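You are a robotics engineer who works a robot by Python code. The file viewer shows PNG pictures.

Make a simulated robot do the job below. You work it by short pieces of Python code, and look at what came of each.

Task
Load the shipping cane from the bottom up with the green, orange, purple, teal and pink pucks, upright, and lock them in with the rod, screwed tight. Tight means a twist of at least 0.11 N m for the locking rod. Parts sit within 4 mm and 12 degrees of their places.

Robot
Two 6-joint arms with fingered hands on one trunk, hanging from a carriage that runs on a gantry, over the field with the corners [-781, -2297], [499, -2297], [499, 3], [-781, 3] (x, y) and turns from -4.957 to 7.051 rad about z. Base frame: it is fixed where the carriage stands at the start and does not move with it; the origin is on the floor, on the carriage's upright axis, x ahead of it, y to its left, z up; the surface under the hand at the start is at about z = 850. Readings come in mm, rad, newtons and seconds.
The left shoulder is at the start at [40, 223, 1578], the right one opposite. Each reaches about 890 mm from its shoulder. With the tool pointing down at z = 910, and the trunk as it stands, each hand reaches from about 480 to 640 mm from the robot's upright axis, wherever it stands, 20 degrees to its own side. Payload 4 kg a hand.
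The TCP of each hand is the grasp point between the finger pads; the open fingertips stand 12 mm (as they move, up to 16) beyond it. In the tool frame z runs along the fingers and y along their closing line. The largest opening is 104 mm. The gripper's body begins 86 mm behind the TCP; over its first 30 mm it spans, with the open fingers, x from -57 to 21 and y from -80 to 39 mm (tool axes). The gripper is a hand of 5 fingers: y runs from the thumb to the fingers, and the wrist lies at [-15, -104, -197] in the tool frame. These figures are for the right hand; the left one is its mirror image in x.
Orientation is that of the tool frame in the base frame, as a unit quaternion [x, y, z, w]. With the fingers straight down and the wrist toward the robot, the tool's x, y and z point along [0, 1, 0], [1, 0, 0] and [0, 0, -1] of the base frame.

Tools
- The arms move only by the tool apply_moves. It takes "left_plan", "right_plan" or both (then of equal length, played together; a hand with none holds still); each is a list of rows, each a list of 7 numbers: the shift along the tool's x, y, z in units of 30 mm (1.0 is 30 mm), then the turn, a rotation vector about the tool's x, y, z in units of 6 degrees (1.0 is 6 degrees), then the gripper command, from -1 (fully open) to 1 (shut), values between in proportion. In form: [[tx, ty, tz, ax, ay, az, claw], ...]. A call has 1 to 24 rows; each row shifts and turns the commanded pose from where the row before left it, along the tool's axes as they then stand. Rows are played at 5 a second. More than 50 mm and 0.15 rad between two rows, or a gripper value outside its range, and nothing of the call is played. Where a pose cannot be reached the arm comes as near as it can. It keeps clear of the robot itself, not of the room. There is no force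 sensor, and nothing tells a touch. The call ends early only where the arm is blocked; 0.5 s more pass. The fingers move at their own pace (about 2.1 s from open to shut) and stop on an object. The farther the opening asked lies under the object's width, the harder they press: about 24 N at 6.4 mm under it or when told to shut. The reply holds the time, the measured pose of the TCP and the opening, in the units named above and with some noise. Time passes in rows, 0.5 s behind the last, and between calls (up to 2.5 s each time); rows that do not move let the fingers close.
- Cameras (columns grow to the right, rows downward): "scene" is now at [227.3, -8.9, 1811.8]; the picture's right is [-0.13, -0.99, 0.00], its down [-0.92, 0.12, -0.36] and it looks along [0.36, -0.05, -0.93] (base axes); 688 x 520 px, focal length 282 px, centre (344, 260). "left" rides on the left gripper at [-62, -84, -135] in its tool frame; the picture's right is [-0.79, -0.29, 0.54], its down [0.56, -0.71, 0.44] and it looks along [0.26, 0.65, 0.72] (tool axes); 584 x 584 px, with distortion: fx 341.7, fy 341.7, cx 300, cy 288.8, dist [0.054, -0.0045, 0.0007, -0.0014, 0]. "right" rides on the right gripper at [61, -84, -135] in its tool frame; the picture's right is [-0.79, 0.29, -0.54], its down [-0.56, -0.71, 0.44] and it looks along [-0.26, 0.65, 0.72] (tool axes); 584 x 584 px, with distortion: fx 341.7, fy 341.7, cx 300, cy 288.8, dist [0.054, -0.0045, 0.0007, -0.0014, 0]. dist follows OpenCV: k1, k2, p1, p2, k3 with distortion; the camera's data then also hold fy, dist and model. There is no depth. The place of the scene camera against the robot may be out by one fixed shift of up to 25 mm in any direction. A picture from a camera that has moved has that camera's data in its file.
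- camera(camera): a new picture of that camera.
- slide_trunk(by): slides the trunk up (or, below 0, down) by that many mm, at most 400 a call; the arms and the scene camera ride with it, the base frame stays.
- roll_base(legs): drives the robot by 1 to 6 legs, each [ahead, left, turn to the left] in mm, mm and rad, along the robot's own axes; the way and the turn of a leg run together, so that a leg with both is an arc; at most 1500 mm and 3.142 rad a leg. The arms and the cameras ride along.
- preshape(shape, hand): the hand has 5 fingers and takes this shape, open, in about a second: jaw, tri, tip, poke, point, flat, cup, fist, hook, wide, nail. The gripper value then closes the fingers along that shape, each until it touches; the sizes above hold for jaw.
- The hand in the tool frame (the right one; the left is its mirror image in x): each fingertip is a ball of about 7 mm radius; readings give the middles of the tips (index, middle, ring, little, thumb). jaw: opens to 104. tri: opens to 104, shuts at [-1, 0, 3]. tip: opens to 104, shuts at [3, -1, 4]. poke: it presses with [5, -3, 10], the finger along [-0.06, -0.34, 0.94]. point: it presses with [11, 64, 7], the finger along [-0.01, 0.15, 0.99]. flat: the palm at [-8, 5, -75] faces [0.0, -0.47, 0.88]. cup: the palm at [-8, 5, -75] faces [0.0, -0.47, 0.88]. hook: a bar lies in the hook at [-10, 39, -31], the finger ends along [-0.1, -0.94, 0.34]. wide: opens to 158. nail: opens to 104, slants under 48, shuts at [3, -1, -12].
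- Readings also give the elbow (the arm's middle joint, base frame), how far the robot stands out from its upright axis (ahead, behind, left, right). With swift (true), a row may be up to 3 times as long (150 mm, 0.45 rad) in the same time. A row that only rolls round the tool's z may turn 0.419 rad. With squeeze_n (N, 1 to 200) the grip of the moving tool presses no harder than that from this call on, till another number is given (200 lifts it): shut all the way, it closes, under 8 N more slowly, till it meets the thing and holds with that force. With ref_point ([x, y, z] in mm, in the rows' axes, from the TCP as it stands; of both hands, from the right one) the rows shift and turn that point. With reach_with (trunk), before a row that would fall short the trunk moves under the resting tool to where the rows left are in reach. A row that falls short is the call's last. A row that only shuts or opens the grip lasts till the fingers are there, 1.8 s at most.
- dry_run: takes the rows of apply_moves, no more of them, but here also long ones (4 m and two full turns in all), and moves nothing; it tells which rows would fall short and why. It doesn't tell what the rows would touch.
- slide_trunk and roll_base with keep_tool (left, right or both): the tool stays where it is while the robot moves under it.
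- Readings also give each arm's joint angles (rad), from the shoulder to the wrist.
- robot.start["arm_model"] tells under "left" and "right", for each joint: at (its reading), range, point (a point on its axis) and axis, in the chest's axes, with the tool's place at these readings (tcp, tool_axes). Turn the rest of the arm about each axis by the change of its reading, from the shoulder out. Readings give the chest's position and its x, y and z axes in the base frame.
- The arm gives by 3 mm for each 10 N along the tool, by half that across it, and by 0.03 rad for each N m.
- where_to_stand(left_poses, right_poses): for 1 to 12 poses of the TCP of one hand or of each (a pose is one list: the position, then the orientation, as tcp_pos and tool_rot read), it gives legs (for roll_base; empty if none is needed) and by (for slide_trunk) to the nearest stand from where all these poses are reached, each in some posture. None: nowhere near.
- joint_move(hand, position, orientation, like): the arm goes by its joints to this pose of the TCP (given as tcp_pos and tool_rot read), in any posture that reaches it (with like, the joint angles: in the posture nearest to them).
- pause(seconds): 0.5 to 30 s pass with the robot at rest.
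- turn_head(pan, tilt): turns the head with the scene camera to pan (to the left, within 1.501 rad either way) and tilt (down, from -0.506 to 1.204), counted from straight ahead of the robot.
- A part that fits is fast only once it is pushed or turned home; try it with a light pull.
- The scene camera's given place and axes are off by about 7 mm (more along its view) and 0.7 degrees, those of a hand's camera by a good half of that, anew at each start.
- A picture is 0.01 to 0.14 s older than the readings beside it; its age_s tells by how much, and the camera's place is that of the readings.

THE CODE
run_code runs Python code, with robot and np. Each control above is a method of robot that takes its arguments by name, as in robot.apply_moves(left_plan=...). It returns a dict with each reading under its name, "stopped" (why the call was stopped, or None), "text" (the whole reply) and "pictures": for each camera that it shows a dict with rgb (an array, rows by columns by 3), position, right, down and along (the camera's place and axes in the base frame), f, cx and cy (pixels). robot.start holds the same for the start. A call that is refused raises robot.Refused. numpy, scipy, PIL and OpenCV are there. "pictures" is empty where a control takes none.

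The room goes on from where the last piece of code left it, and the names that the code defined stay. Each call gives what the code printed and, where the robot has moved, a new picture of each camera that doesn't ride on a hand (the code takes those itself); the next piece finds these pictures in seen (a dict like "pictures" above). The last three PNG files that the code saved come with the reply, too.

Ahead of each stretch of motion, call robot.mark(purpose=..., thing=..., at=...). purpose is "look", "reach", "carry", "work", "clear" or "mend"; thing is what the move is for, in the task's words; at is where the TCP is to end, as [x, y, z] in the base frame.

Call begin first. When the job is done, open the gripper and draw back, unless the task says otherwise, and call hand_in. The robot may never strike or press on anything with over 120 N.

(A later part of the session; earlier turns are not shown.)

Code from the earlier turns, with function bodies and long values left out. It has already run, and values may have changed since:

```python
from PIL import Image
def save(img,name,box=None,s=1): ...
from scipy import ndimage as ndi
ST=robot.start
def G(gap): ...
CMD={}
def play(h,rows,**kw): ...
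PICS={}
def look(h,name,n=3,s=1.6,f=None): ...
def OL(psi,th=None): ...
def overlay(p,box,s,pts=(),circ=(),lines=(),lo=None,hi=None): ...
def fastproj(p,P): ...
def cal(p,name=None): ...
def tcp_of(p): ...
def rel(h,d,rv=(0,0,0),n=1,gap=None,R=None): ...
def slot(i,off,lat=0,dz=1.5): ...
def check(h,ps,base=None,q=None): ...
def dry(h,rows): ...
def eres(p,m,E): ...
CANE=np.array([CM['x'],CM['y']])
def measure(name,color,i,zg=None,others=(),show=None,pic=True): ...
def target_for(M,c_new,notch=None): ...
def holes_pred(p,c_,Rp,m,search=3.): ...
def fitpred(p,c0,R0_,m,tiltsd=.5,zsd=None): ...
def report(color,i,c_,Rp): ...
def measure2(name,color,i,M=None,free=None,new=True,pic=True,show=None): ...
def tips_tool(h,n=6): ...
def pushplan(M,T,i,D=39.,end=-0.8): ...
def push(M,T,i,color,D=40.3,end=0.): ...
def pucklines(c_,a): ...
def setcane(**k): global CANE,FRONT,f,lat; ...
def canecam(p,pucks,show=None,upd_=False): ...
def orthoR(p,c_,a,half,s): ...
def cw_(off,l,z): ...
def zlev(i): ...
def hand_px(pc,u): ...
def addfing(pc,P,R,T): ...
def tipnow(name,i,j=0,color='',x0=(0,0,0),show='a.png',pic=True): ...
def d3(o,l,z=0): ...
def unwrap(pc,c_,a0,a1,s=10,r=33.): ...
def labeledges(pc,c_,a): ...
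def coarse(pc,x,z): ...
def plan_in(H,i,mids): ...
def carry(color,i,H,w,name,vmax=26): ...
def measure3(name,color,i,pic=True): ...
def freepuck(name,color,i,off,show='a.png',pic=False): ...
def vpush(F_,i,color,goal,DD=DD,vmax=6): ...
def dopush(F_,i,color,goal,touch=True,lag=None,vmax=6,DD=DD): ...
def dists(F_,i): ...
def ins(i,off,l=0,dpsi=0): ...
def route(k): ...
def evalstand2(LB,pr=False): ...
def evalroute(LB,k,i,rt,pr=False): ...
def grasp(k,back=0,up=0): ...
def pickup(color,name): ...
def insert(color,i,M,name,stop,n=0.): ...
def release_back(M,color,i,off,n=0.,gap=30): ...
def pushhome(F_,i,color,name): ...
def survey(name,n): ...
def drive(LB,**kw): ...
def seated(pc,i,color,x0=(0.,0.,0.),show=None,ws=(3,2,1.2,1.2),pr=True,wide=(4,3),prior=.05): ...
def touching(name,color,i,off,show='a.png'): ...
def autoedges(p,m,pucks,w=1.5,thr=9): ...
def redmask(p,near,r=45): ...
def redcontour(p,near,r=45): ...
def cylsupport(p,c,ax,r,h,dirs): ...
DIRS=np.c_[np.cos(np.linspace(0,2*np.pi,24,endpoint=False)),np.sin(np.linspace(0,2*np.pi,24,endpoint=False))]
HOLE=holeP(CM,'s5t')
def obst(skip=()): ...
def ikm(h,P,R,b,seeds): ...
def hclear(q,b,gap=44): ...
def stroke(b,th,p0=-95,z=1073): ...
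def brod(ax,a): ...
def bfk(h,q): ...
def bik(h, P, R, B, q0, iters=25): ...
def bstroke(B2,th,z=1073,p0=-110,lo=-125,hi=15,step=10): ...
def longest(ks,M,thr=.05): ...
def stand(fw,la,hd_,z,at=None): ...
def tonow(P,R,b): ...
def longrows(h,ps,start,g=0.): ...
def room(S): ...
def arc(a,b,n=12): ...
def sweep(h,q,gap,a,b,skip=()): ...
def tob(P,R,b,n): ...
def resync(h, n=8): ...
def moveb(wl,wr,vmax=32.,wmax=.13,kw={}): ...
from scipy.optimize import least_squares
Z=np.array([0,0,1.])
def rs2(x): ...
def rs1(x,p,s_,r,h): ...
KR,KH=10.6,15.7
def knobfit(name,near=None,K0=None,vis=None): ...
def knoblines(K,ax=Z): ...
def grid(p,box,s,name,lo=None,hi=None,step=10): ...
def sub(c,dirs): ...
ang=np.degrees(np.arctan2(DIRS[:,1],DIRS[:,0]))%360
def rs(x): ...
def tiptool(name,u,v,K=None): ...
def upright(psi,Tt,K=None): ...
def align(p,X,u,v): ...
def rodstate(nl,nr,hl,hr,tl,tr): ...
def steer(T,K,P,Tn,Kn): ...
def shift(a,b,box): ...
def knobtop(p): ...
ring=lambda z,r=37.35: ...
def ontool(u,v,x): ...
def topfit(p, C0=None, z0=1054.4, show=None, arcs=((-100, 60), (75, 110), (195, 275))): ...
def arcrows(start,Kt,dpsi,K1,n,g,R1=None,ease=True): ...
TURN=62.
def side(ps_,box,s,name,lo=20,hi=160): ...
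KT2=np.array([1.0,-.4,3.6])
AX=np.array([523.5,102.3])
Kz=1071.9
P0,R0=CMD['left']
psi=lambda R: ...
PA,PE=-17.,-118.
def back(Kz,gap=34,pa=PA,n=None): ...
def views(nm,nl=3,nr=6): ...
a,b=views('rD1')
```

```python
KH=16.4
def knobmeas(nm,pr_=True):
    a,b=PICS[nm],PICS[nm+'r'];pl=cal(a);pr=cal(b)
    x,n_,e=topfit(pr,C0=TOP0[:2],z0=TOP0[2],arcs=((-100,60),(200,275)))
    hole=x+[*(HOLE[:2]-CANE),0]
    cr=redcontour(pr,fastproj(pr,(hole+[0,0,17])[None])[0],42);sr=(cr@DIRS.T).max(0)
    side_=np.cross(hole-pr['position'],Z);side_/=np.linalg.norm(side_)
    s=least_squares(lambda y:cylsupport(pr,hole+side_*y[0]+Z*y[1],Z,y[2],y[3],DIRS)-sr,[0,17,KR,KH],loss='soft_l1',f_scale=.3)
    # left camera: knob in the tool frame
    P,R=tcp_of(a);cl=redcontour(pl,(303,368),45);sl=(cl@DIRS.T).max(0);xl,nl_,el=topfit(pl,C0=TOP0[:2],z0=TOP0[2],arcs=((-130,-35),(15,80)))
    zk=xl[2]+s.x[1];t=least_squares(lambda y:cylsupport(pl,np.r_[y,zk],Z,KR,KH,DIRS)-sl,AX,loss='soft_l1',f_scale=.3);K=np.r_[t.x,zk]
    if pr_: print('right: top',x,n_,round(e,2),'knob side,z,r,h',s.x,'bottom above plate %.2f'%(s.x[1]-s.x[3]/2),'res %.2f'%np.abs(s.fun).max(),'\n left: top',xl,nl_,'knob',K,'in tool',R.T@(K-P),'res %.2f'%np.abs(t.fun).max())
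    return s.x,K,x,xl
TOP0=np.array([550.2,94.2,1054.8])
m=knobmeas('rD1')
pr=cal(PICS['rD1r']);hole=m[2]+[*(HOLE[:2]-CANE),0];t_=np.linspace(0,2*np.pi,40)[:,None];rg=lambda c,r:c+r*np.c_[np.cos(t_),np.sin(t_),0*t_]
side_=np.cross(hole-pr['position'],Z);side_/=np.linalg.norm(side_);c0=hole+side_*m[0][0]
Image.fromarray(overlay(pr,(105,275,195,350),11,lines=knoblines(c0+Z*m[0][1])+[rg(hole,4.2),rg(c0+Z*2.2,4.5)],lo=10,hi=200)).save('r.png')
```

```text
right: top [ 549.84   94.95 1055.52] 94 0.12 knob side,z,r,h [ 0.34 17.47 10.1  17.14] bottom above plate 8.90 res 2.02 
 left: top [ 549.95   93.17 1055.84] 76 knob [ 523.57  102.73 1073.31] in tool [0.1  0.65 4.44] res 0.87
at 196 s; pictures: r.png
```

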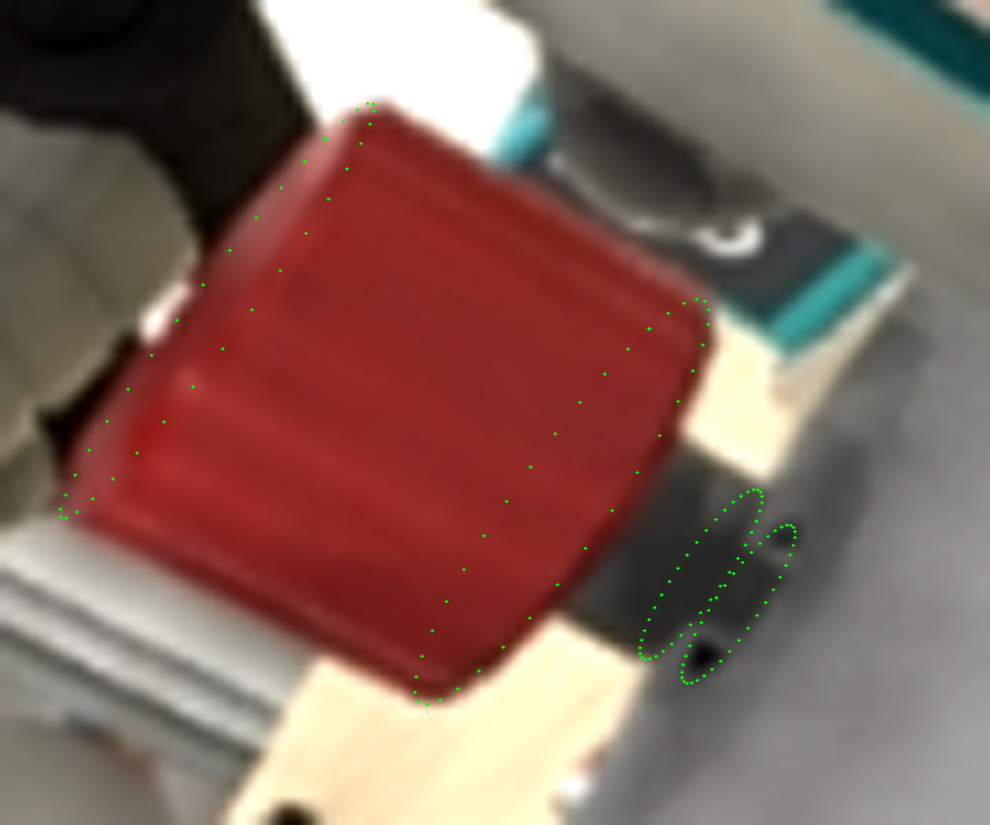

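```python
def turn(Kz,sq=10,pe=PE,push=1.0):
    global TURN
    dp=pe-psi(CMD['left'][1]);n=int(np.ceil(abs(dp)/8.2+.9))
    rows,ps=arcrows(CMD['left'],KT2,dp,np.r_[AX,Kz-push],n,1.)
    rows=[[0,0,0,0,0,0,1.]]+rows;t=dry('left',rows);assert 'every row' in t,t
    ok=play('left',rows,squeeze_n=sq);CMD['left']=ps[-1];TURN-=dp;assert ok
AX=np.array([523.6,102.4]);Kz=1072.4
turn(Kz);a,b=views('rE1');save(a['rgb'],'l.png',(200,230,480,530),3.2)
back(Kz+.2);a,b=views('rD2');m=knobmeas('rD2')
side([PICS['rD1r'],PICS['rD2r']],(145,305,190,350),14,'r.png');save(b['rgb'],'s.png',(80,220,400,540),3)
```

```text
rE1 t 200.3 KT at [ 523.07  103.94 1071.55] err [-0.53  1.55  0.15] gap 14.7 [[-6.4, 12.5, 4.2], [10.2, 14.4, 3.0], [0.4, -16.9, 2.2]] R [8.6, 39.8, 4.1] [-0.2, -39.1, 2.7]
rD2 t 204.8 KT at [ 523.55  103.   1073.23] err [-0.05  0.58  0.63] gap 32.8 [[-7.9, 23.9, 4.0], [10.2, 23.7, 3.7], [0.2, -25.1, 3.5]] R [8.6, 39.8, 4.1] [0.0, -38.7, 3.6]
right: top [ 547.58   95.79 1053.28] 95 0.19 knob side,z,r,h [ 0.15 17.24 10.08 17.2 ] bottom above plate 8.64 res 1.62 
 left: top [ 548.52   94.89 1055.99] 62 knob [ 522.61  104.24 1073.23] in tool [1.97 0.5  2.8 ] res 2.28
at 205 s; pictures: scene, tmp.png, r.png, s.png
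```

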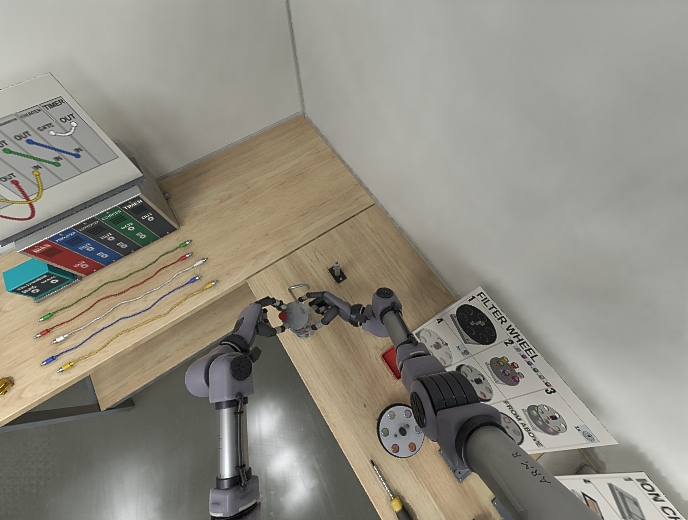

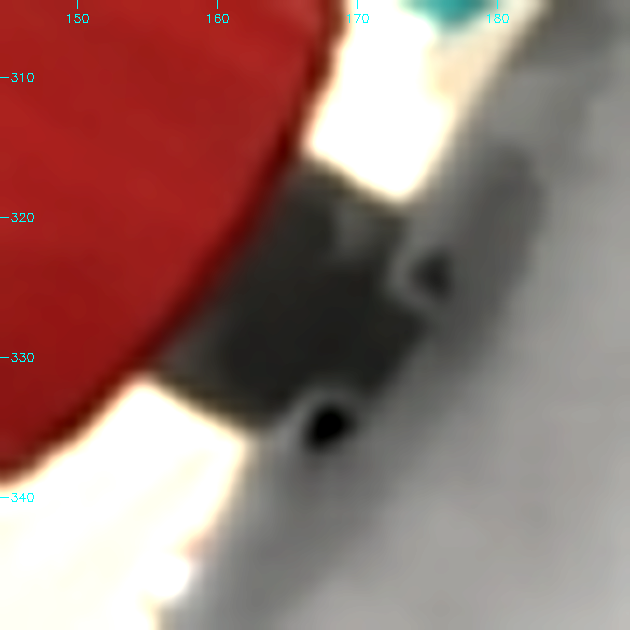

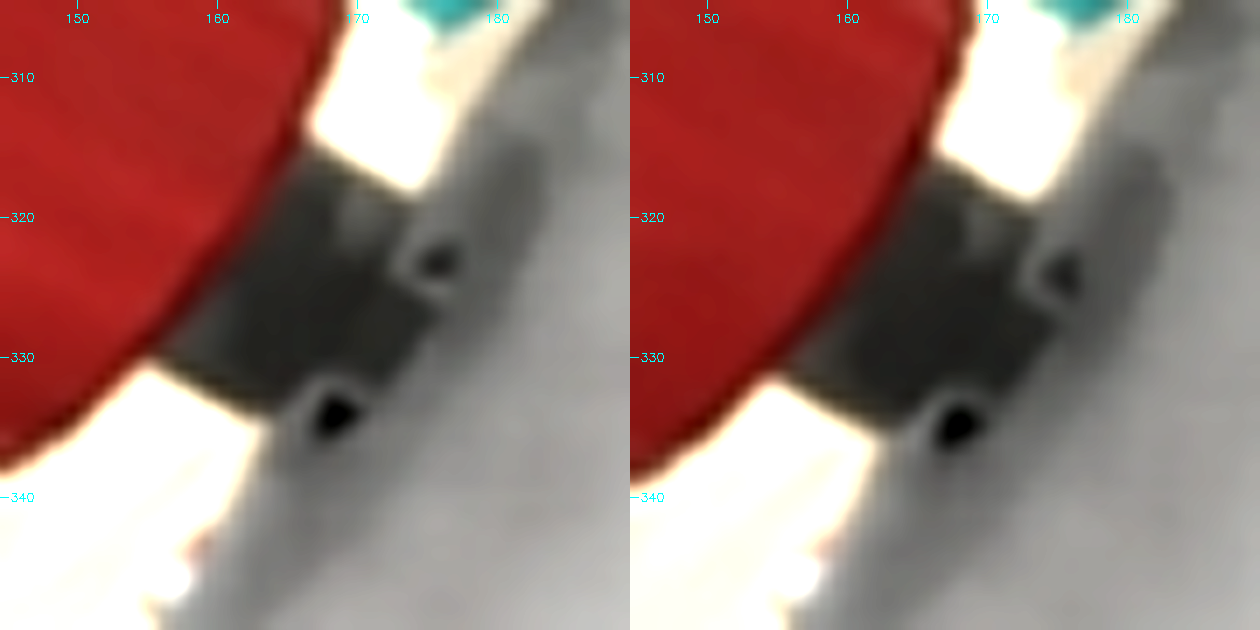

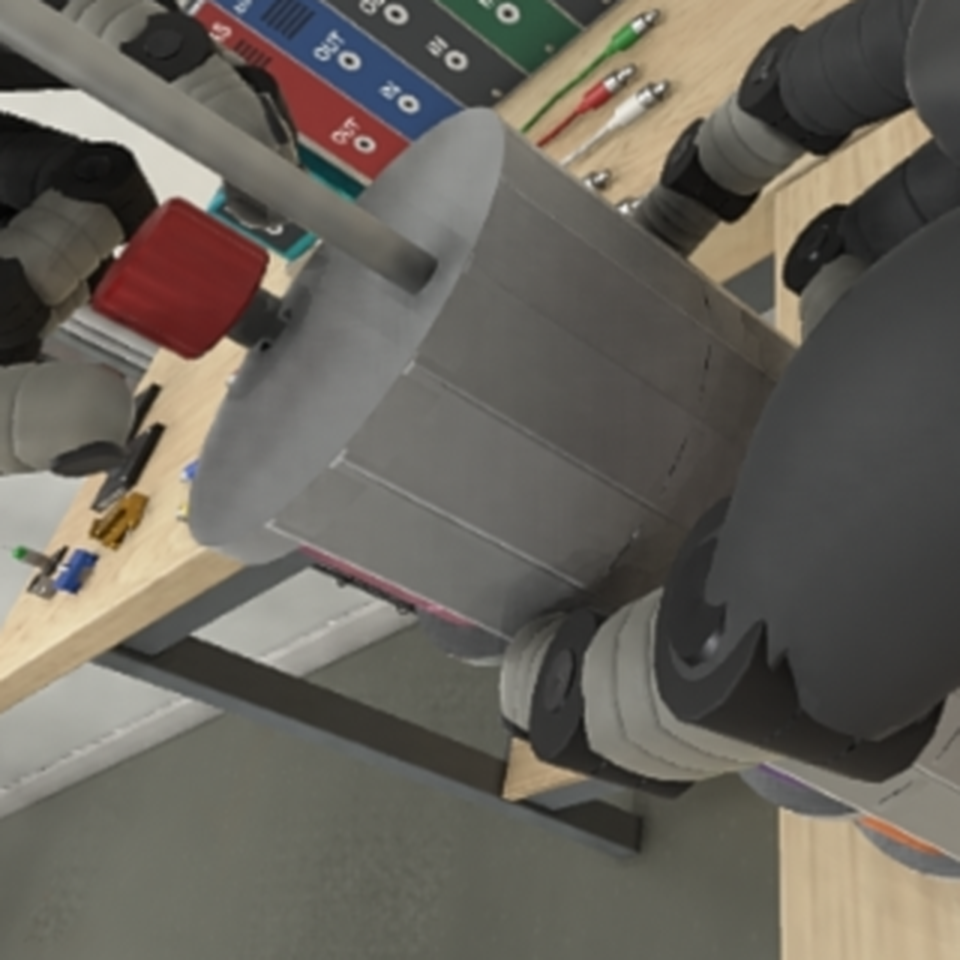

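```python
def edgepos(p,c,dirv,w=5,half=2.5,ch=1):
    g=p['rgb'][...,ch].astype(np.float32);dirv=np.array(dirv,float);dirv/=np.linalg.norm(dirv);tn=np.array([-dirv[1],dirv[0]])
    s=np.arange(-w,w+.01,.05);t=np.linspace(-half,half,11);Q=np.array(c)+s[:,None,None]*dirv+t[None,:,None]*tn
    pr_=ndi.map_coordinates(g,[Q[...,1],Q[...,0]],order=3).mean(1);d=np.abs(ndi.gaussian_filter1d(pr_,8,order=1));k=d.argmax();m=(np.abs(s-s[k])<1.0)
    return (s[m]*d[m]).sum()/d[m].sum()
def feats(nm):
    p=PICS[nm+'r']
    k1=edgepos(p,(151,335),(.68,.73),4);k2=edgepos(p,(168,309),(.94,.33),4)
    p1=edgepos(p,(159,343),(.88,.47),3.5,2,0);p2=edgepos(p,(178,313),(.82,.57),3.5,2,0)
    return np.array([k1,k2,p1,p2])
for nm in ('rC8','rD1','rD2'): print(nm,feats(nm))
for nm in ('rD1','rD2'):
    print(nm,'base',shift(PICS['rC8r'],PICS[nm+'r'],(400,490,500,545)),'top',shift(PICS['rC8r'],PICS[nm+'r'],(138,385,185,412)),'bg',shift(PICS['rC8r'],PICS[nm+'r'],(180,150,290,240)))
    canecam(PICS[nm],[slot(k,0,0,0) for k in range(5)])
save(PICS['rD2r']['rgb'],'r.png',(330,380,584,584),4)
```

```text
rC8 [-2.39 -1.45 -0.52 -0.05]
rD1 [-0.59  0.36 -0.43 -0.41]
rD2 [-0.02  0.45 -0.24 -0.55]
rD1 base [-2.74 -0.5 ] top [-0.95  0.33] bg [-0.03  0.38]
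cane {'x': 550.05, 'y': 93.17, 'z0': 858.34} n 57 med res 0.11
cane {'x': 550.06, 'y': 93.17, 'z0': 858.31, 'front': 160.95} n 57 med res 0.10
rD2 base [-3.88 -0.92] top [-1.47  0.47] bg [0.06 0.26]
cane {'x': 549.1, 'y': 95.13, 'z0': 857.87} n 52 med res 0.10
cane {'x': 549.07, 'y': 95.12, 'z0': 857.93, 'front': 161.39} n 54 med res 0.10
at 205 s; pictures: r.png
```

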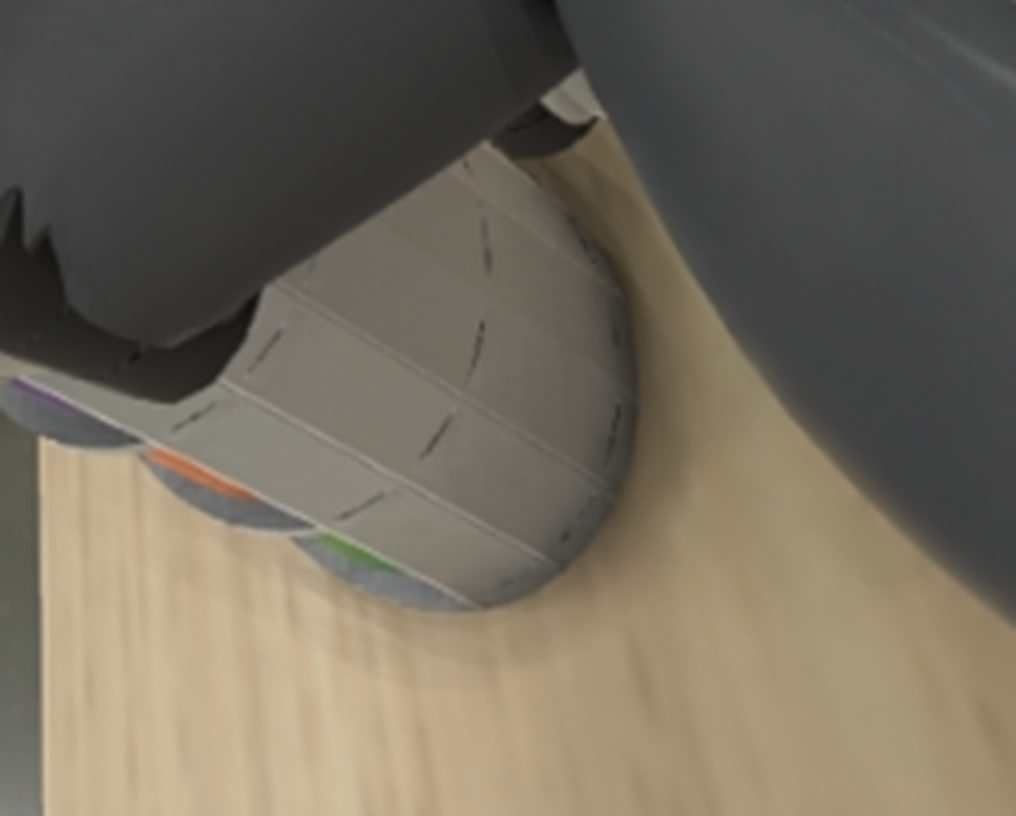

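```python
play('right',[[0,0,0,0,0,0,1.]],squeeze_n=2.5);print(ST['right_fingertips'][0],ST['right_fingertips'][4],ST['right_finger_gap'],ST['time'])
def knobleft(nm,zk):
    a=PICS[nm];pl=cal(a);cl=redcontour(pl,(303,368),45);sl=(cl@DIRS.T).max(0)
    t=least_squares(lambda y:cylsupport(pl,np.r_[y,zk],Z,KR,KH,DIRS)-sl,AX,loss='soft_l1',f_scale=.3);P,R=tcp_of(a);K=np.r_[t.x,zk];return K,R.T@(K-P)
for nm in ('rD1','rD2'): print(knobleft(nm,1072.3))
def turn(Kz,sq=10,pe=PE,push=1.0,comp=(.3,-1.2)):
    global TURN
    dp=pe-psi(CMD['left'][1]);n=int(np.ceil(abs(dp)/8.2+.9))
    rows,ps=arcrows(CMD['left'],KT2,dp,np.r_[AX+comp,Kz-push],n,1.)
    rows=[[0,0,0,0,0,0,1.]]+rows;t=dry('left',rows);assert 'every row' in t,t
    ok=play('left',rows,squeeze_n=sq);CMD['left']=ps[-1];TURN-=dp;assert ok
def report(nm):
    f_=feats(nm);rel_=((f_[0]-f_[2])+(f_[1]-f_[3]))/2
    print('  feats',f_,'knob down px %.2f'%rel_,'base',shift(PICS['rC8r'],PICS[nm+'r'],(400,490,500,545)),'top',shift(PICS['rC8r'],PICS[nm+'r'],(138,385,185,412)),'turn',TURN);return rel_
report('rD1');report('rD2')
AX=np.array([522.9,103.2]);Kz=1072.2
turn(Kz,sq=8);a,b=views('rE2')
back(Kz+.2);a,b=views('rD3',5);m=knobmeas('rD3');print(knobleft('rD3',1072.1));report('rD3')
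side([PICS['rD2r'],PICS['rD3r']],(145,305,190,350),14,'r.png');save(a['rgb'],'l.png',(200,230,480,530),3.2)
```

```text
[8.6, 39.8, 4.1] [-0.5, -40.2, 3.0] 65.2 205.5
(array([ 523.99,  103.2 , 1072.3 ]), array([0.55, 1.23, 5.39]))
(array([ 523.01,  104.67, 1072.3 ]), array([2.36, 1.03, 3.68]))
  feats [-0.59  0.36 -0.43 -0.41] knob down px 0.30 base [-2.74 -0.5 ] top [-0.95  0.33] turn 163.0
  feats [-0.02  0.45 -0.24 -0.55] knob down px 0.61 base [-3.88 -0.92] top [-1.47  0.47] turn 163.0
rE2 t 209.7 KT at [ 521.89  103.48 1070.57] err [-1.3   1.48 -0.62] gap 16.6 [[-7.3, 12.0, 1.7], [9.8, 13.6, 4.0], [-0.4, -17.2, 3.5]] R [9.3, 40.7, 3.8] [-0.5, -40.2, 3.0]
rD3 t 214.1 KT at [ 522.1   103.1  1072.31] err [-0.8  -0.1  -0.09] gap 33.7 [[-8.3, 24.2, 3.8], [10.2, 23.1, 4.5], [-0.1, -25.1, 2.9]] R [8.3, 39.2, 3.9] [0.5, -38.5, 2.8]
right: top [ 548.06   95.29 1054.17] 92 0.17 knob side,z,r,h [ 0.87 17.1  10.12 17.25] bottom above plate 8.48 res 1.54 
 left: top [ 547.92   95.28 1054.96] 76 knob [ 521.79  105.34 1072.07] in tool [1.88 1.65 3.18] res 0.84
(array([ 521.78,  105.32, 1072.1 ]), array([1.87, 1.63, 3.15]))
  feats [-0.44  0.79 -0.59 -0.94] knob down px 0.94 base [-6.   -1.45] top [-1.66  0.55] turn 264.0
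at 214 s; pictures: scene, tmp.png, r.png, l.png
```

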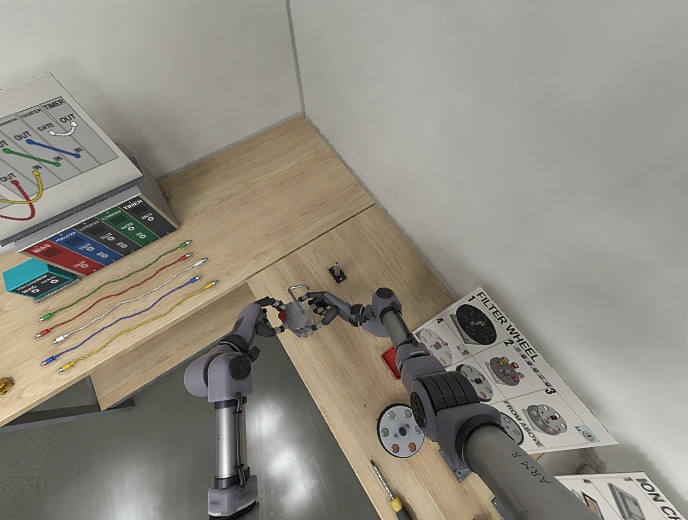

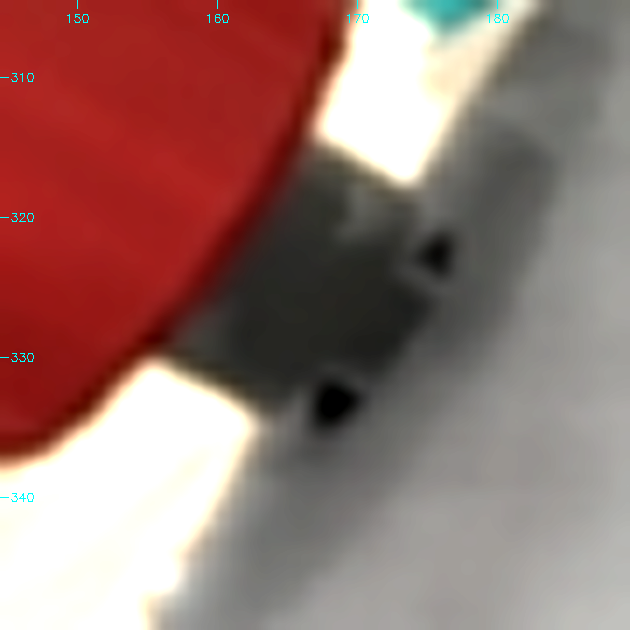

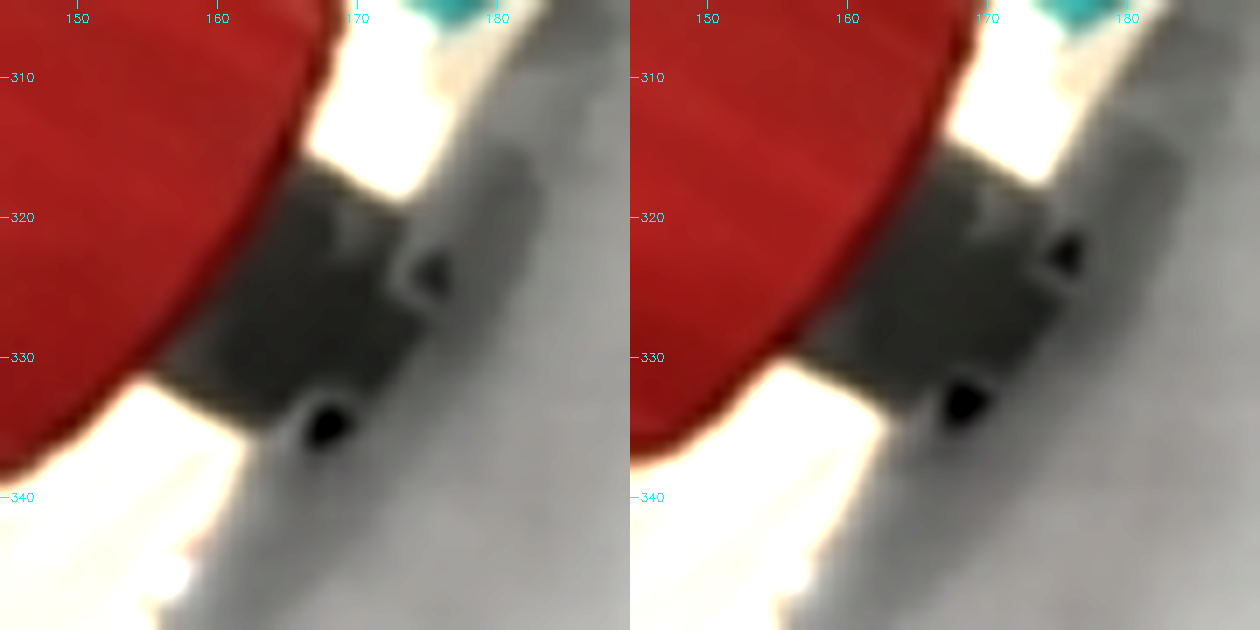

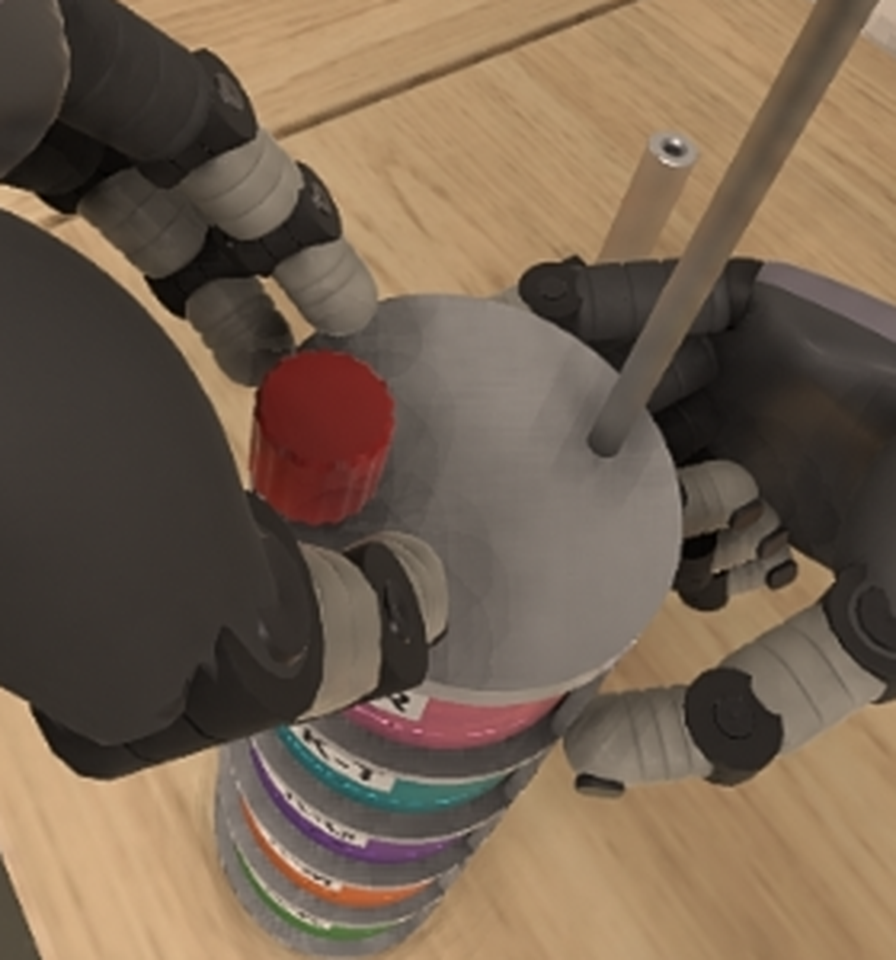

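```python
def knobgrip(nm,zk):
    a=PICS[nm];pl=cal(a);cl=redcontour(pl,(303,362),32);sl=(cl@DIRS.T).max(0);mk=((ang>=195)&(ang<=360))|(ang==0)
    t=least_squares(lambda y:(cylsupport(pl,np.r_[y,zk],Z,KR,KH,DIRS)-sl)[mk],AX,loss='soft_l1',f_scale=.3);P,R=tcp_of(a);K=np.r_[t.x,zk]
    y=R[:,1]*[1,1,0];y/=np.linalg.norm(y);h=np.cross(y,Z);return K,R.T@(K-P),'h %.2f y %.2f dz %.2f'%((K-P)@h,(K-P)@y,(K-P)[2])
for nm,zk in (('rC8',1073.5),('rD0',1072.3),('rE1',1072.1),('rE2',1071.9),('rD1',1072.3),('rD2',1072.1),('rD3',1071.9)): print(nm,knobgrip(nm,zk))
side([PICS['rE1'],PICS['rE2']],(260,310,345,420),7,'l.png',10,200);side([PICS['rE1r'],PICS['rE2r']],(100,260,200,360),6,'r.png',10,200)
```

```text
rC8 (array([ 522.95,  102.18, 1073.5 ]), array([ 0.6 , -1.18,  2.36]), 'h 0.61 y -1.14 dz -2.37')
rD0 (array([ 521.88,  105.18, 1072.3 ]), array([-0.1 , -1.8 ,  1.58]), 'h 0.86 y -1.78 dz -1.36')
rE1 (array([ 522.15,  103.99, 1072.1 ]), array([ 0.34, -1.23,  3.43]), 'h 1.95 y -1.22 dz -2.85')
rE2 (array([ 521.69,  106.77, 1071.9 ]), array([ 2.3 , -2.12,  0.78]), 'h -1.26 y -2.13 dz -2.08')
rD1 (array([ 524.25,  103.42, 1072.3 ]), array([0.41, 1.51, 5.51]), 'h 3.23 y 1.50 dz -4.49')
rD2 (array([ 523.04,  104.81, 1072.1 ]), array([2.51, 1.18, 3.82]), 'h 0.52 y 1.20 dz -4.53')
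rD3 (array([ 521.97,  105.53, 1071.9 ]), array([1.9 , 1.89, 3.38]), 'h 0.71 y 1.89 dz -3.81')
at 214 s; pictures: l.png, tmp.png, r.png
```

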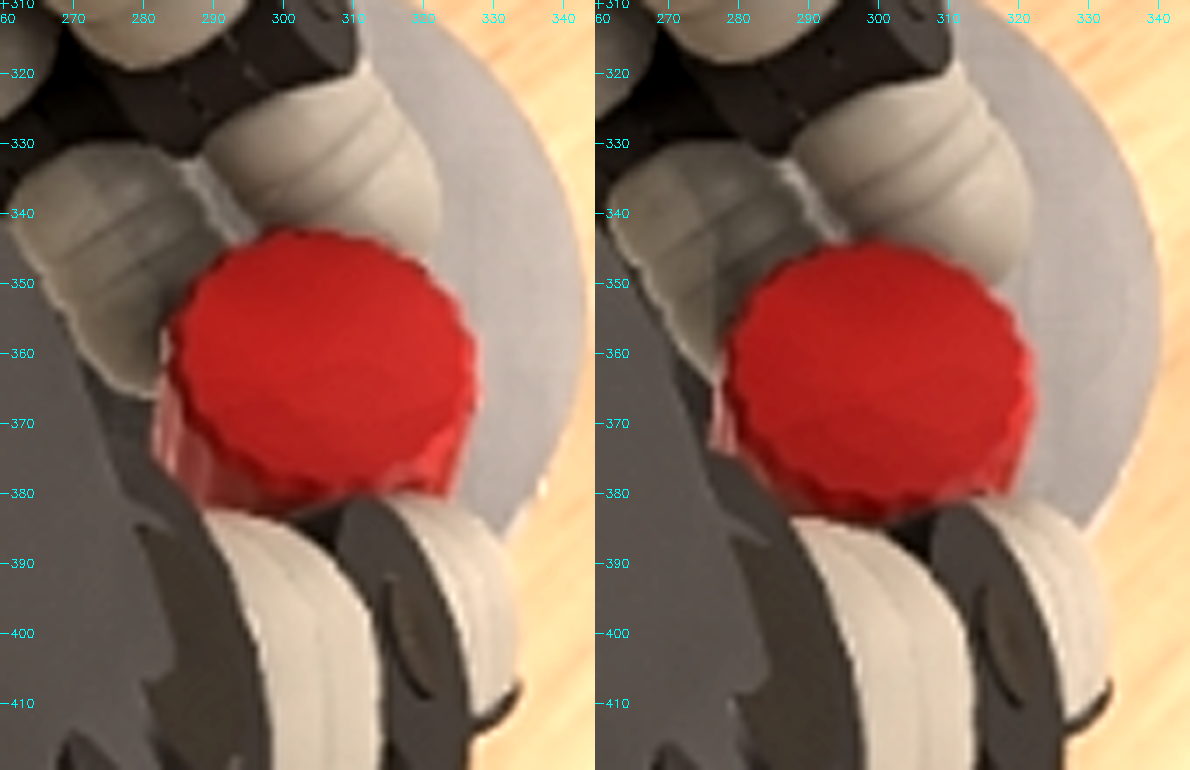

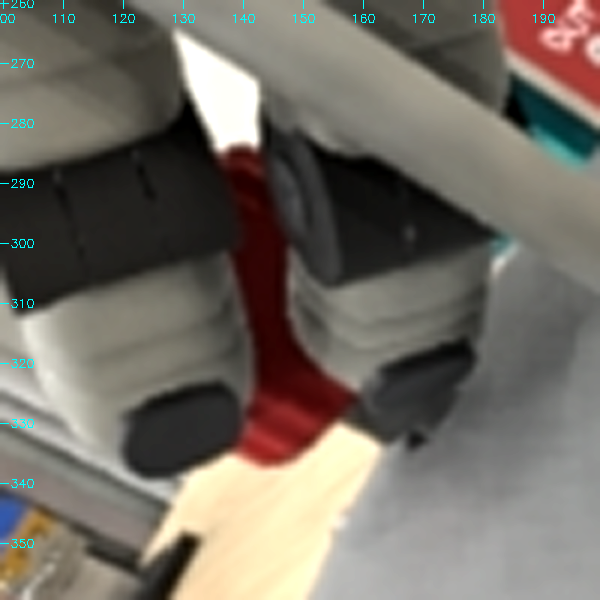

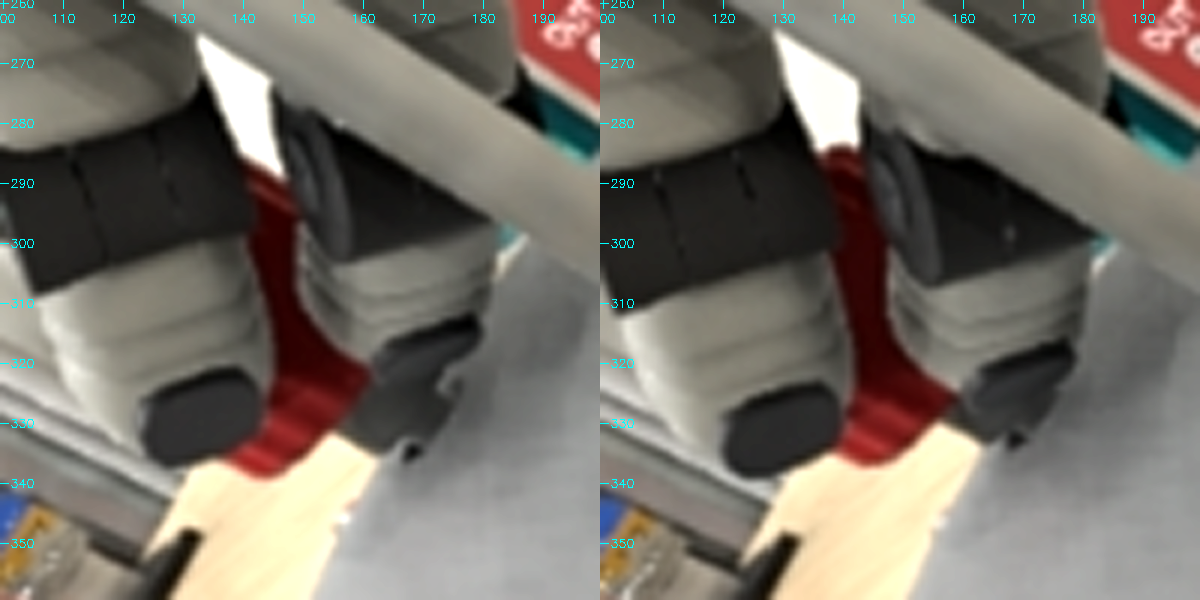

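```python
KT2=np.array([1.74,-1.4,2.85]);ES=np.array([-.7,.1]);EE=np.array([-.6,1.5]);HIST=[]
def turn(K,sq=8,pe=PE,push=.6,pre=None):
    global TURN
    rows=[]
    if pre is not None: rows=rel('left',np.array(pre),(0,0,0),1)
    dp=pe-psi(CMD['left'][1]);n=int(np.ceil(abs(dp)/8.2+.9))
    r2,ps=arcrows(CMD['left'],KT2,dp,np.r_[K[:2]-EE,K[2]-push],n,1.)
    rows=rows+[[0,0,0,0,0,0,1.]]+r2;t=dry('left',rows);assert 'every row' in t,t
    ok=play('left',rows,squeeze_n=sq);CMD['left']=ps[-1];TURN-=dp;assert ok
def back(K,gap=34,pa=PA):
    dp=pa-psi(CMD['left'][1]);n=int(np.ceil(abs(dp)/8.2+.9))
    rows,ps=arcrows(CMD['left'],KT2,dp,np.r_[K[:2]-ES,K[2]],n,G(gap),R1=OL(pa,50))
    rows=[[0,0,0,0,0,0,G(gap)]]+rows;t=dry('left',rows);assert 'every row' in t,t
    ok=play('left',rows);CMD['left']=ps[-1];assert ok
def cycle(i,K,sq=8,pre=None):
    turn(K,sq,pre=pre);a=look('left','rE%d'%i,3,None);b=look('right','rE%dr'%i,3,None);P,R=tcp_of(a);kg=knobgrip('rE%d'%i,K[2])
    print(i,'end err',P-CMD['left'][0],'gripped',kg[0],kg[2],np.array(ST['left_fingertips'])[[0,1,4]].tolist())
    back(K);nm='rD%d'%(i+1);a=look('left',nm,5,None);b=look('right',nm+'r',6,None);P,R=tcp_of(a);K2,Kt=knobleft(nm,K[2]-.18)
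    print('  start err',P-CMD['left'][0],'knob',K2,'off',R@(Kt-KT2),'R',ST['right_fingertips'][0][1],ST['right_fingertips'][4][1],'t',ST['time']);HIST.append(report(nm));return K2,R@(Kt-KT2)
K,Kt=knobleft('rD3',1071.9);P,R=tcp_of(PICS['rD3']);off=R@(Kt-KT2);print(K,off)
K=K+[.3,-.3,0]
for i in range(3,7):
    K2,off=cycle(i,K,pre=off*[1,1,.5] if np.linalg.norm(off[:2])>2.2 else None)
    if np.linalg.norm(K2[:2]-K[:2])>3: print('halt');K=K2;break
    K=np.r_[.6*K2[:2]+.4*K[:2],K2[2]]
nm='rD%d'%(i+1);m=knobmeas(nm)
side([PICS['rD3r'],PICS[nm+'r']],(145,305,190,350),14,'r.png');save(PICS[nm]['rgb'],'l.png',(200,230,480,530),3.2)
```

```text
[ 521.86  105.42 1071.9 ] [ 1.06  2.97 -0.51]
3 end err [ 0.36 -1.27  0.39] gripped [ 522.36  104.68 1071.9 ] h -1.18 y -3.17 dz -3.10 [[-6.2, 9.6, 3.4], [10.9, 13.4, 4.3], [-0.2, -17.8, 3.6]]
  start err [-0.68 -0.09 -0.29] knob [ 521.14  105.48 1071.72] off [-1.04  0.56  0.11] R 39.2 -38.2 t 223.2
  feats [-0.2   1.29 -0.65 -1.  ] knob down px 1.37 base [-6.71 -1.45] top [-1.63  0.7 ] turn 365.0
4 end err [-1.16  0.37  0.87] gripped [ 521.93  107.07 1071.72] h -2.47 y -1.92 dz -3.57 [[-5.8, 11.0, 3.8], [9.9, 14.0, 3.0], [-0.3, -17.0, 2.7]]
  start err [0.   0.67 0.63] knob [ 521.53  107.28 1071.54] off [-0.71  1.38 -0.81] R 39.2 -38.2 t 232.1
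  feats [-0.35  1.6  -0.94 -1.29] knob down px 1.74 base [-7.96 -1.95] top [-1.69  0.53] turn 466.0
5 end err [-2.9  -0.27  0.17] gripped [ 519.61  106.89 1071.54] h -1.59 y -2.08 dz -2.87 [[-6.1, 11.7, 4.2], [10.9, 14.9, 3.9], [0.6, -16.8, 2.4]]
  start err [1.46 0.87 0.24] knob [ 522.9   107.03 1071.36] off [-0.81 -0.23 -0.43] R 39.2 -38.3 t 240.9
  feats [-0.2   2.5  -0.59 -1.  ] knob down px 1.95 base [-7.15 -2.2 ] top [-1.23  0.54] turn 567.0
6 end err [-2.78  0.83 -0.99] gripped [ 520.31  110.73 1071.36] h -3.60 y -3.45 dz -1.72 [[-5.0, 9.8, 3.1], [10.2, 14.3, 2.7], [-0.4, -16.5, 2.5]]
  start err [-0.38 -0.14  1.66] knob [ 521.81  108.36 1071.18] off [-0.87  1.77 -1.84] R 38.3 -39.1 t 249.6
  feats [-0.77  2.98 -0.53 -1.  ] knob down px 1.87 base [-7.31 -3.68] top [-1.08  0.7 ] turn 668.0
right: top [ 546.31   96.58 1054.54] 89 0.19 knob side,z,r,h [ 3.1  16.42  9.98 17.39] bottom above plate 7.73 res 1.45 
 left: top [ 546.55   95.81 1055.42] 67 knob [ 521.53  108.05 1071.84] in tool [ 3.66 -0.34  2.78] res 3.98
at 250 s; pictures: scene, tmp.png, r.png, l.png
```

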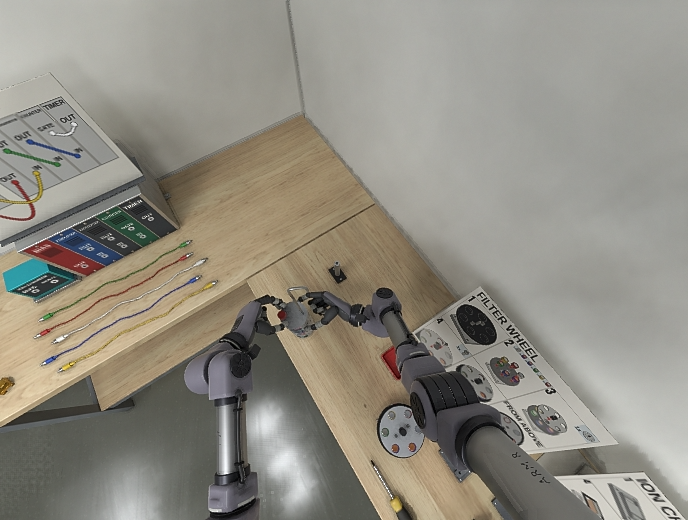

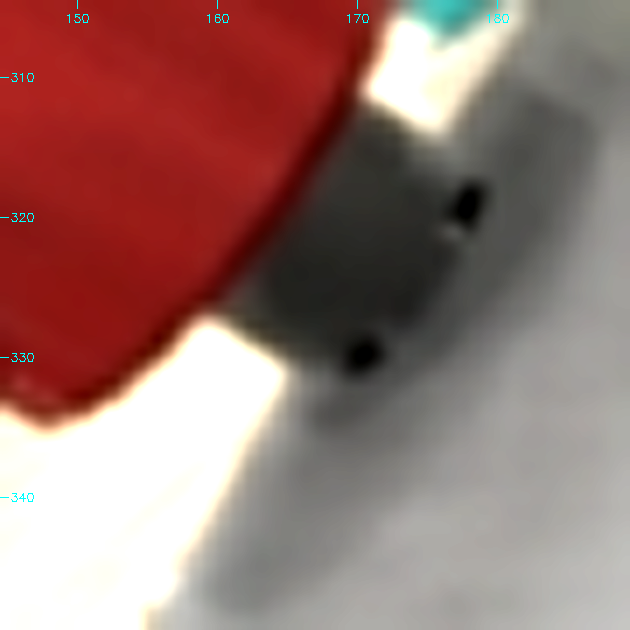

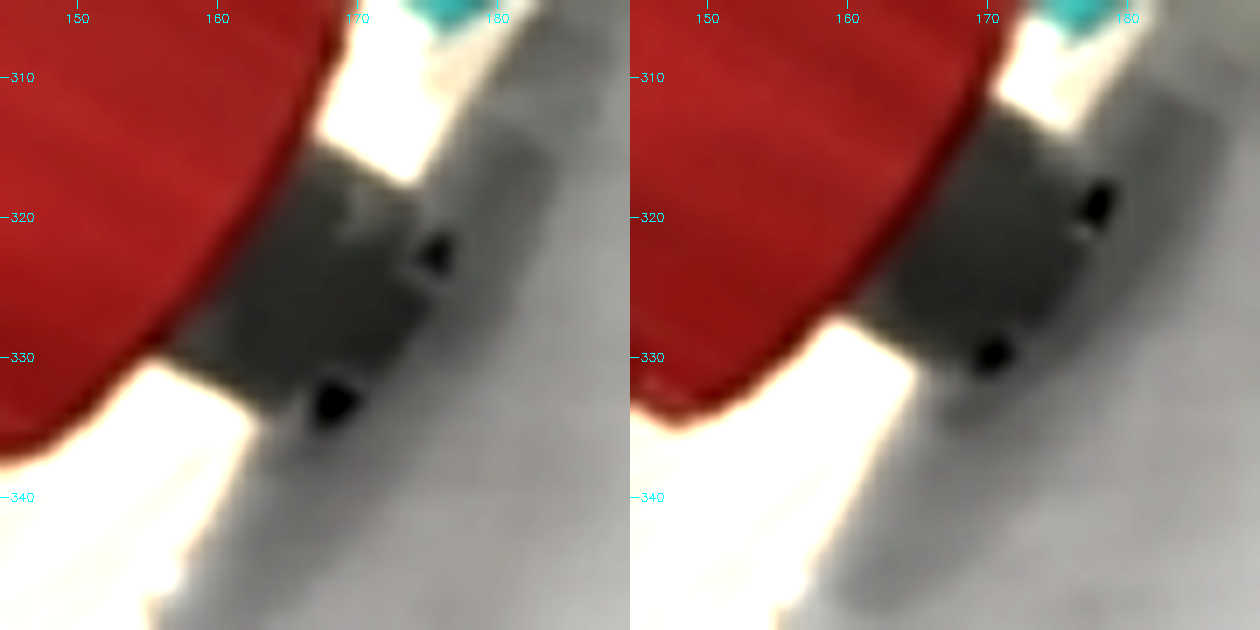

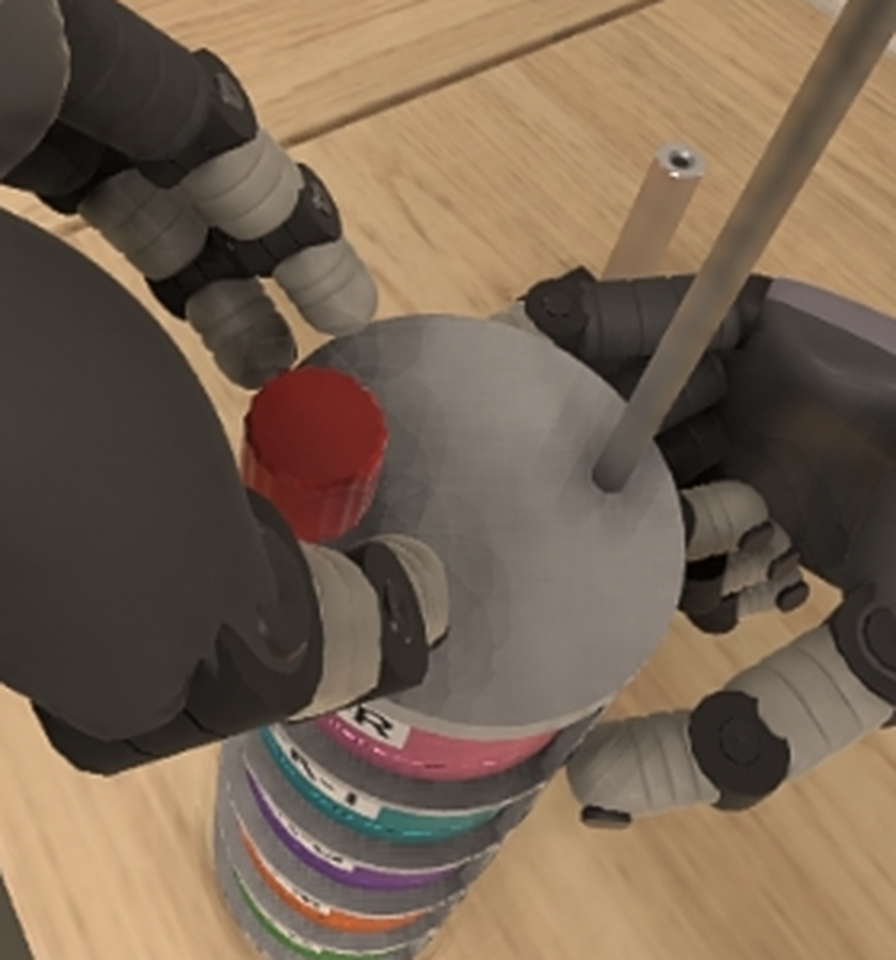

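```python
Kold=KT2.copy();KT2=np.array([.85,-1.4,3.6]);ES=np.array([-.2,.3]);EE=np.array([-1.2,1.9]);K=np.array([521.8,107.9,1071.0])
P,R=tcp_of(PICS['rD7']);off=np.r_[K[:2],1071.]-(P+R@KT2);print(off)
for i in range(7,10):
    K2,off=cycle(i,K,pre=off*[1,1,.7] if np.linalg.norm(off[:2])>2.2 else None)
    m=knobmeas('rD%d'%(i+1))
    if np.linalg.norm(K2[:2]-K[:2])>3.5: print('halt');K=K2;break
    K=np.r_[.7*K2[:2]+.3*K[:2],K2[2]]
nm='rD%d'%(i+1)
side([PICS['rD7r'],PICS[nm+'r']],(145,300,190,345),14,'r.png');save(PICS[nm]['rgb'],'l.png',(200,230,480,530),3.2)
```

```text
[-1.98  1.65 -2.01]
7 end err [-1.81 -0.96  1.05] gripped [ 521.39  107.59 1071.  ] h -0.68 y -2.41 dz -3.76 [[-6.2, 10.7, 3.4], [10.3, 12.9, 3.9], [-0.3, -17.6, 3.1]]
  start err [ 1.08 -0.01  0.52] knob [ 521.69  108.62 1070.82] off [-1.39  1.05 -0.71] R 38.3 -39.1 t 258.4
  feats [-0.82  3.03 -0.87 -1.34] knob down px 2.21 base [-7.52 -3.53] top [-2.    0.89] turn 769.0
right: top [ 545.95   96.28 1054.47] 99 0.2 knob side,z,r,h [ 3.21 16.17  9.46 17.7 ] bottom above plate 7.32 res 1.57 
 left: top [ 547.07   95.35 1055.19] 49 knob [ 521.49  108.39 1071.36] in tool [ 2.31 -1.09  2.6 ] res 1.84
8 end err [-0.72 -0.59  0.62] gripped [ 521.76  109.08 1070.82] h -0.92 y -3.28 dz -3.32 [[-5.4, 10.2, 3.0], [10.4, 11.9, 3.2], [-0.6, -19.0, 3.4]]
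  start err [ 1.67 -0.33  1.02] knob [ 522.39  109.32 1070.64] off [-1.19  1.55 -1.2 ] R 38.3 -39.1 t 267.2
  feats [-1.46  3.15 -1.24 -1.52] knob down px 2.22 base [-7.98 -3.88] top [-2.08  0.97] turn 870.0
right: top [ 545.31   96.45 1054.51] 97 0.16 knob side,z,r,h [ 3.4  16.05  8.58 18.67] bottom above plate 6.71 res 1.86 
 left: top [ 543.66   94.63 1058.98] 53 knob [ 520.84  107.53 1075.02] in tool [ 0.77 -2.44 -0.48] res 2.04
9 end err [-3.   -0.1   1.28] gripped [ 523.11  111.68 1070.64] h -3.71 y -1.16 dz -3.98 [[-5.7, 11.1, 2.7], [9.7, 14.8, 3.5], [-0.9, -15.5, 2.8]]
  start err [ 0.19 -0.43  1.3 ] knob [ 521.29  112.37 1070.46] off [-1.28  4.05 -1.48] R 39.1 -38.3 t 275.9
  feats [-2.69  3.14 -1.38  2.04] knob down px -0.10 base [-10.54  -6.29] top [-1.59  0.03] turn 971.0
right: top [ 544.67   98.82 1053.81] 98 0.19 knob side,z,r,h [ 2.81 15.6   7.04 18.9 ] bottom above plate 6.15 res 1.82 
 left: top [ 551.65   93.6  1054.93] 36 knob [ 521.26  112.34 1070.53] in tool [3.61 2.07 3.12] res 1.13
at 276 s; pictures: scene, tmp.png, r.png, l.png
```

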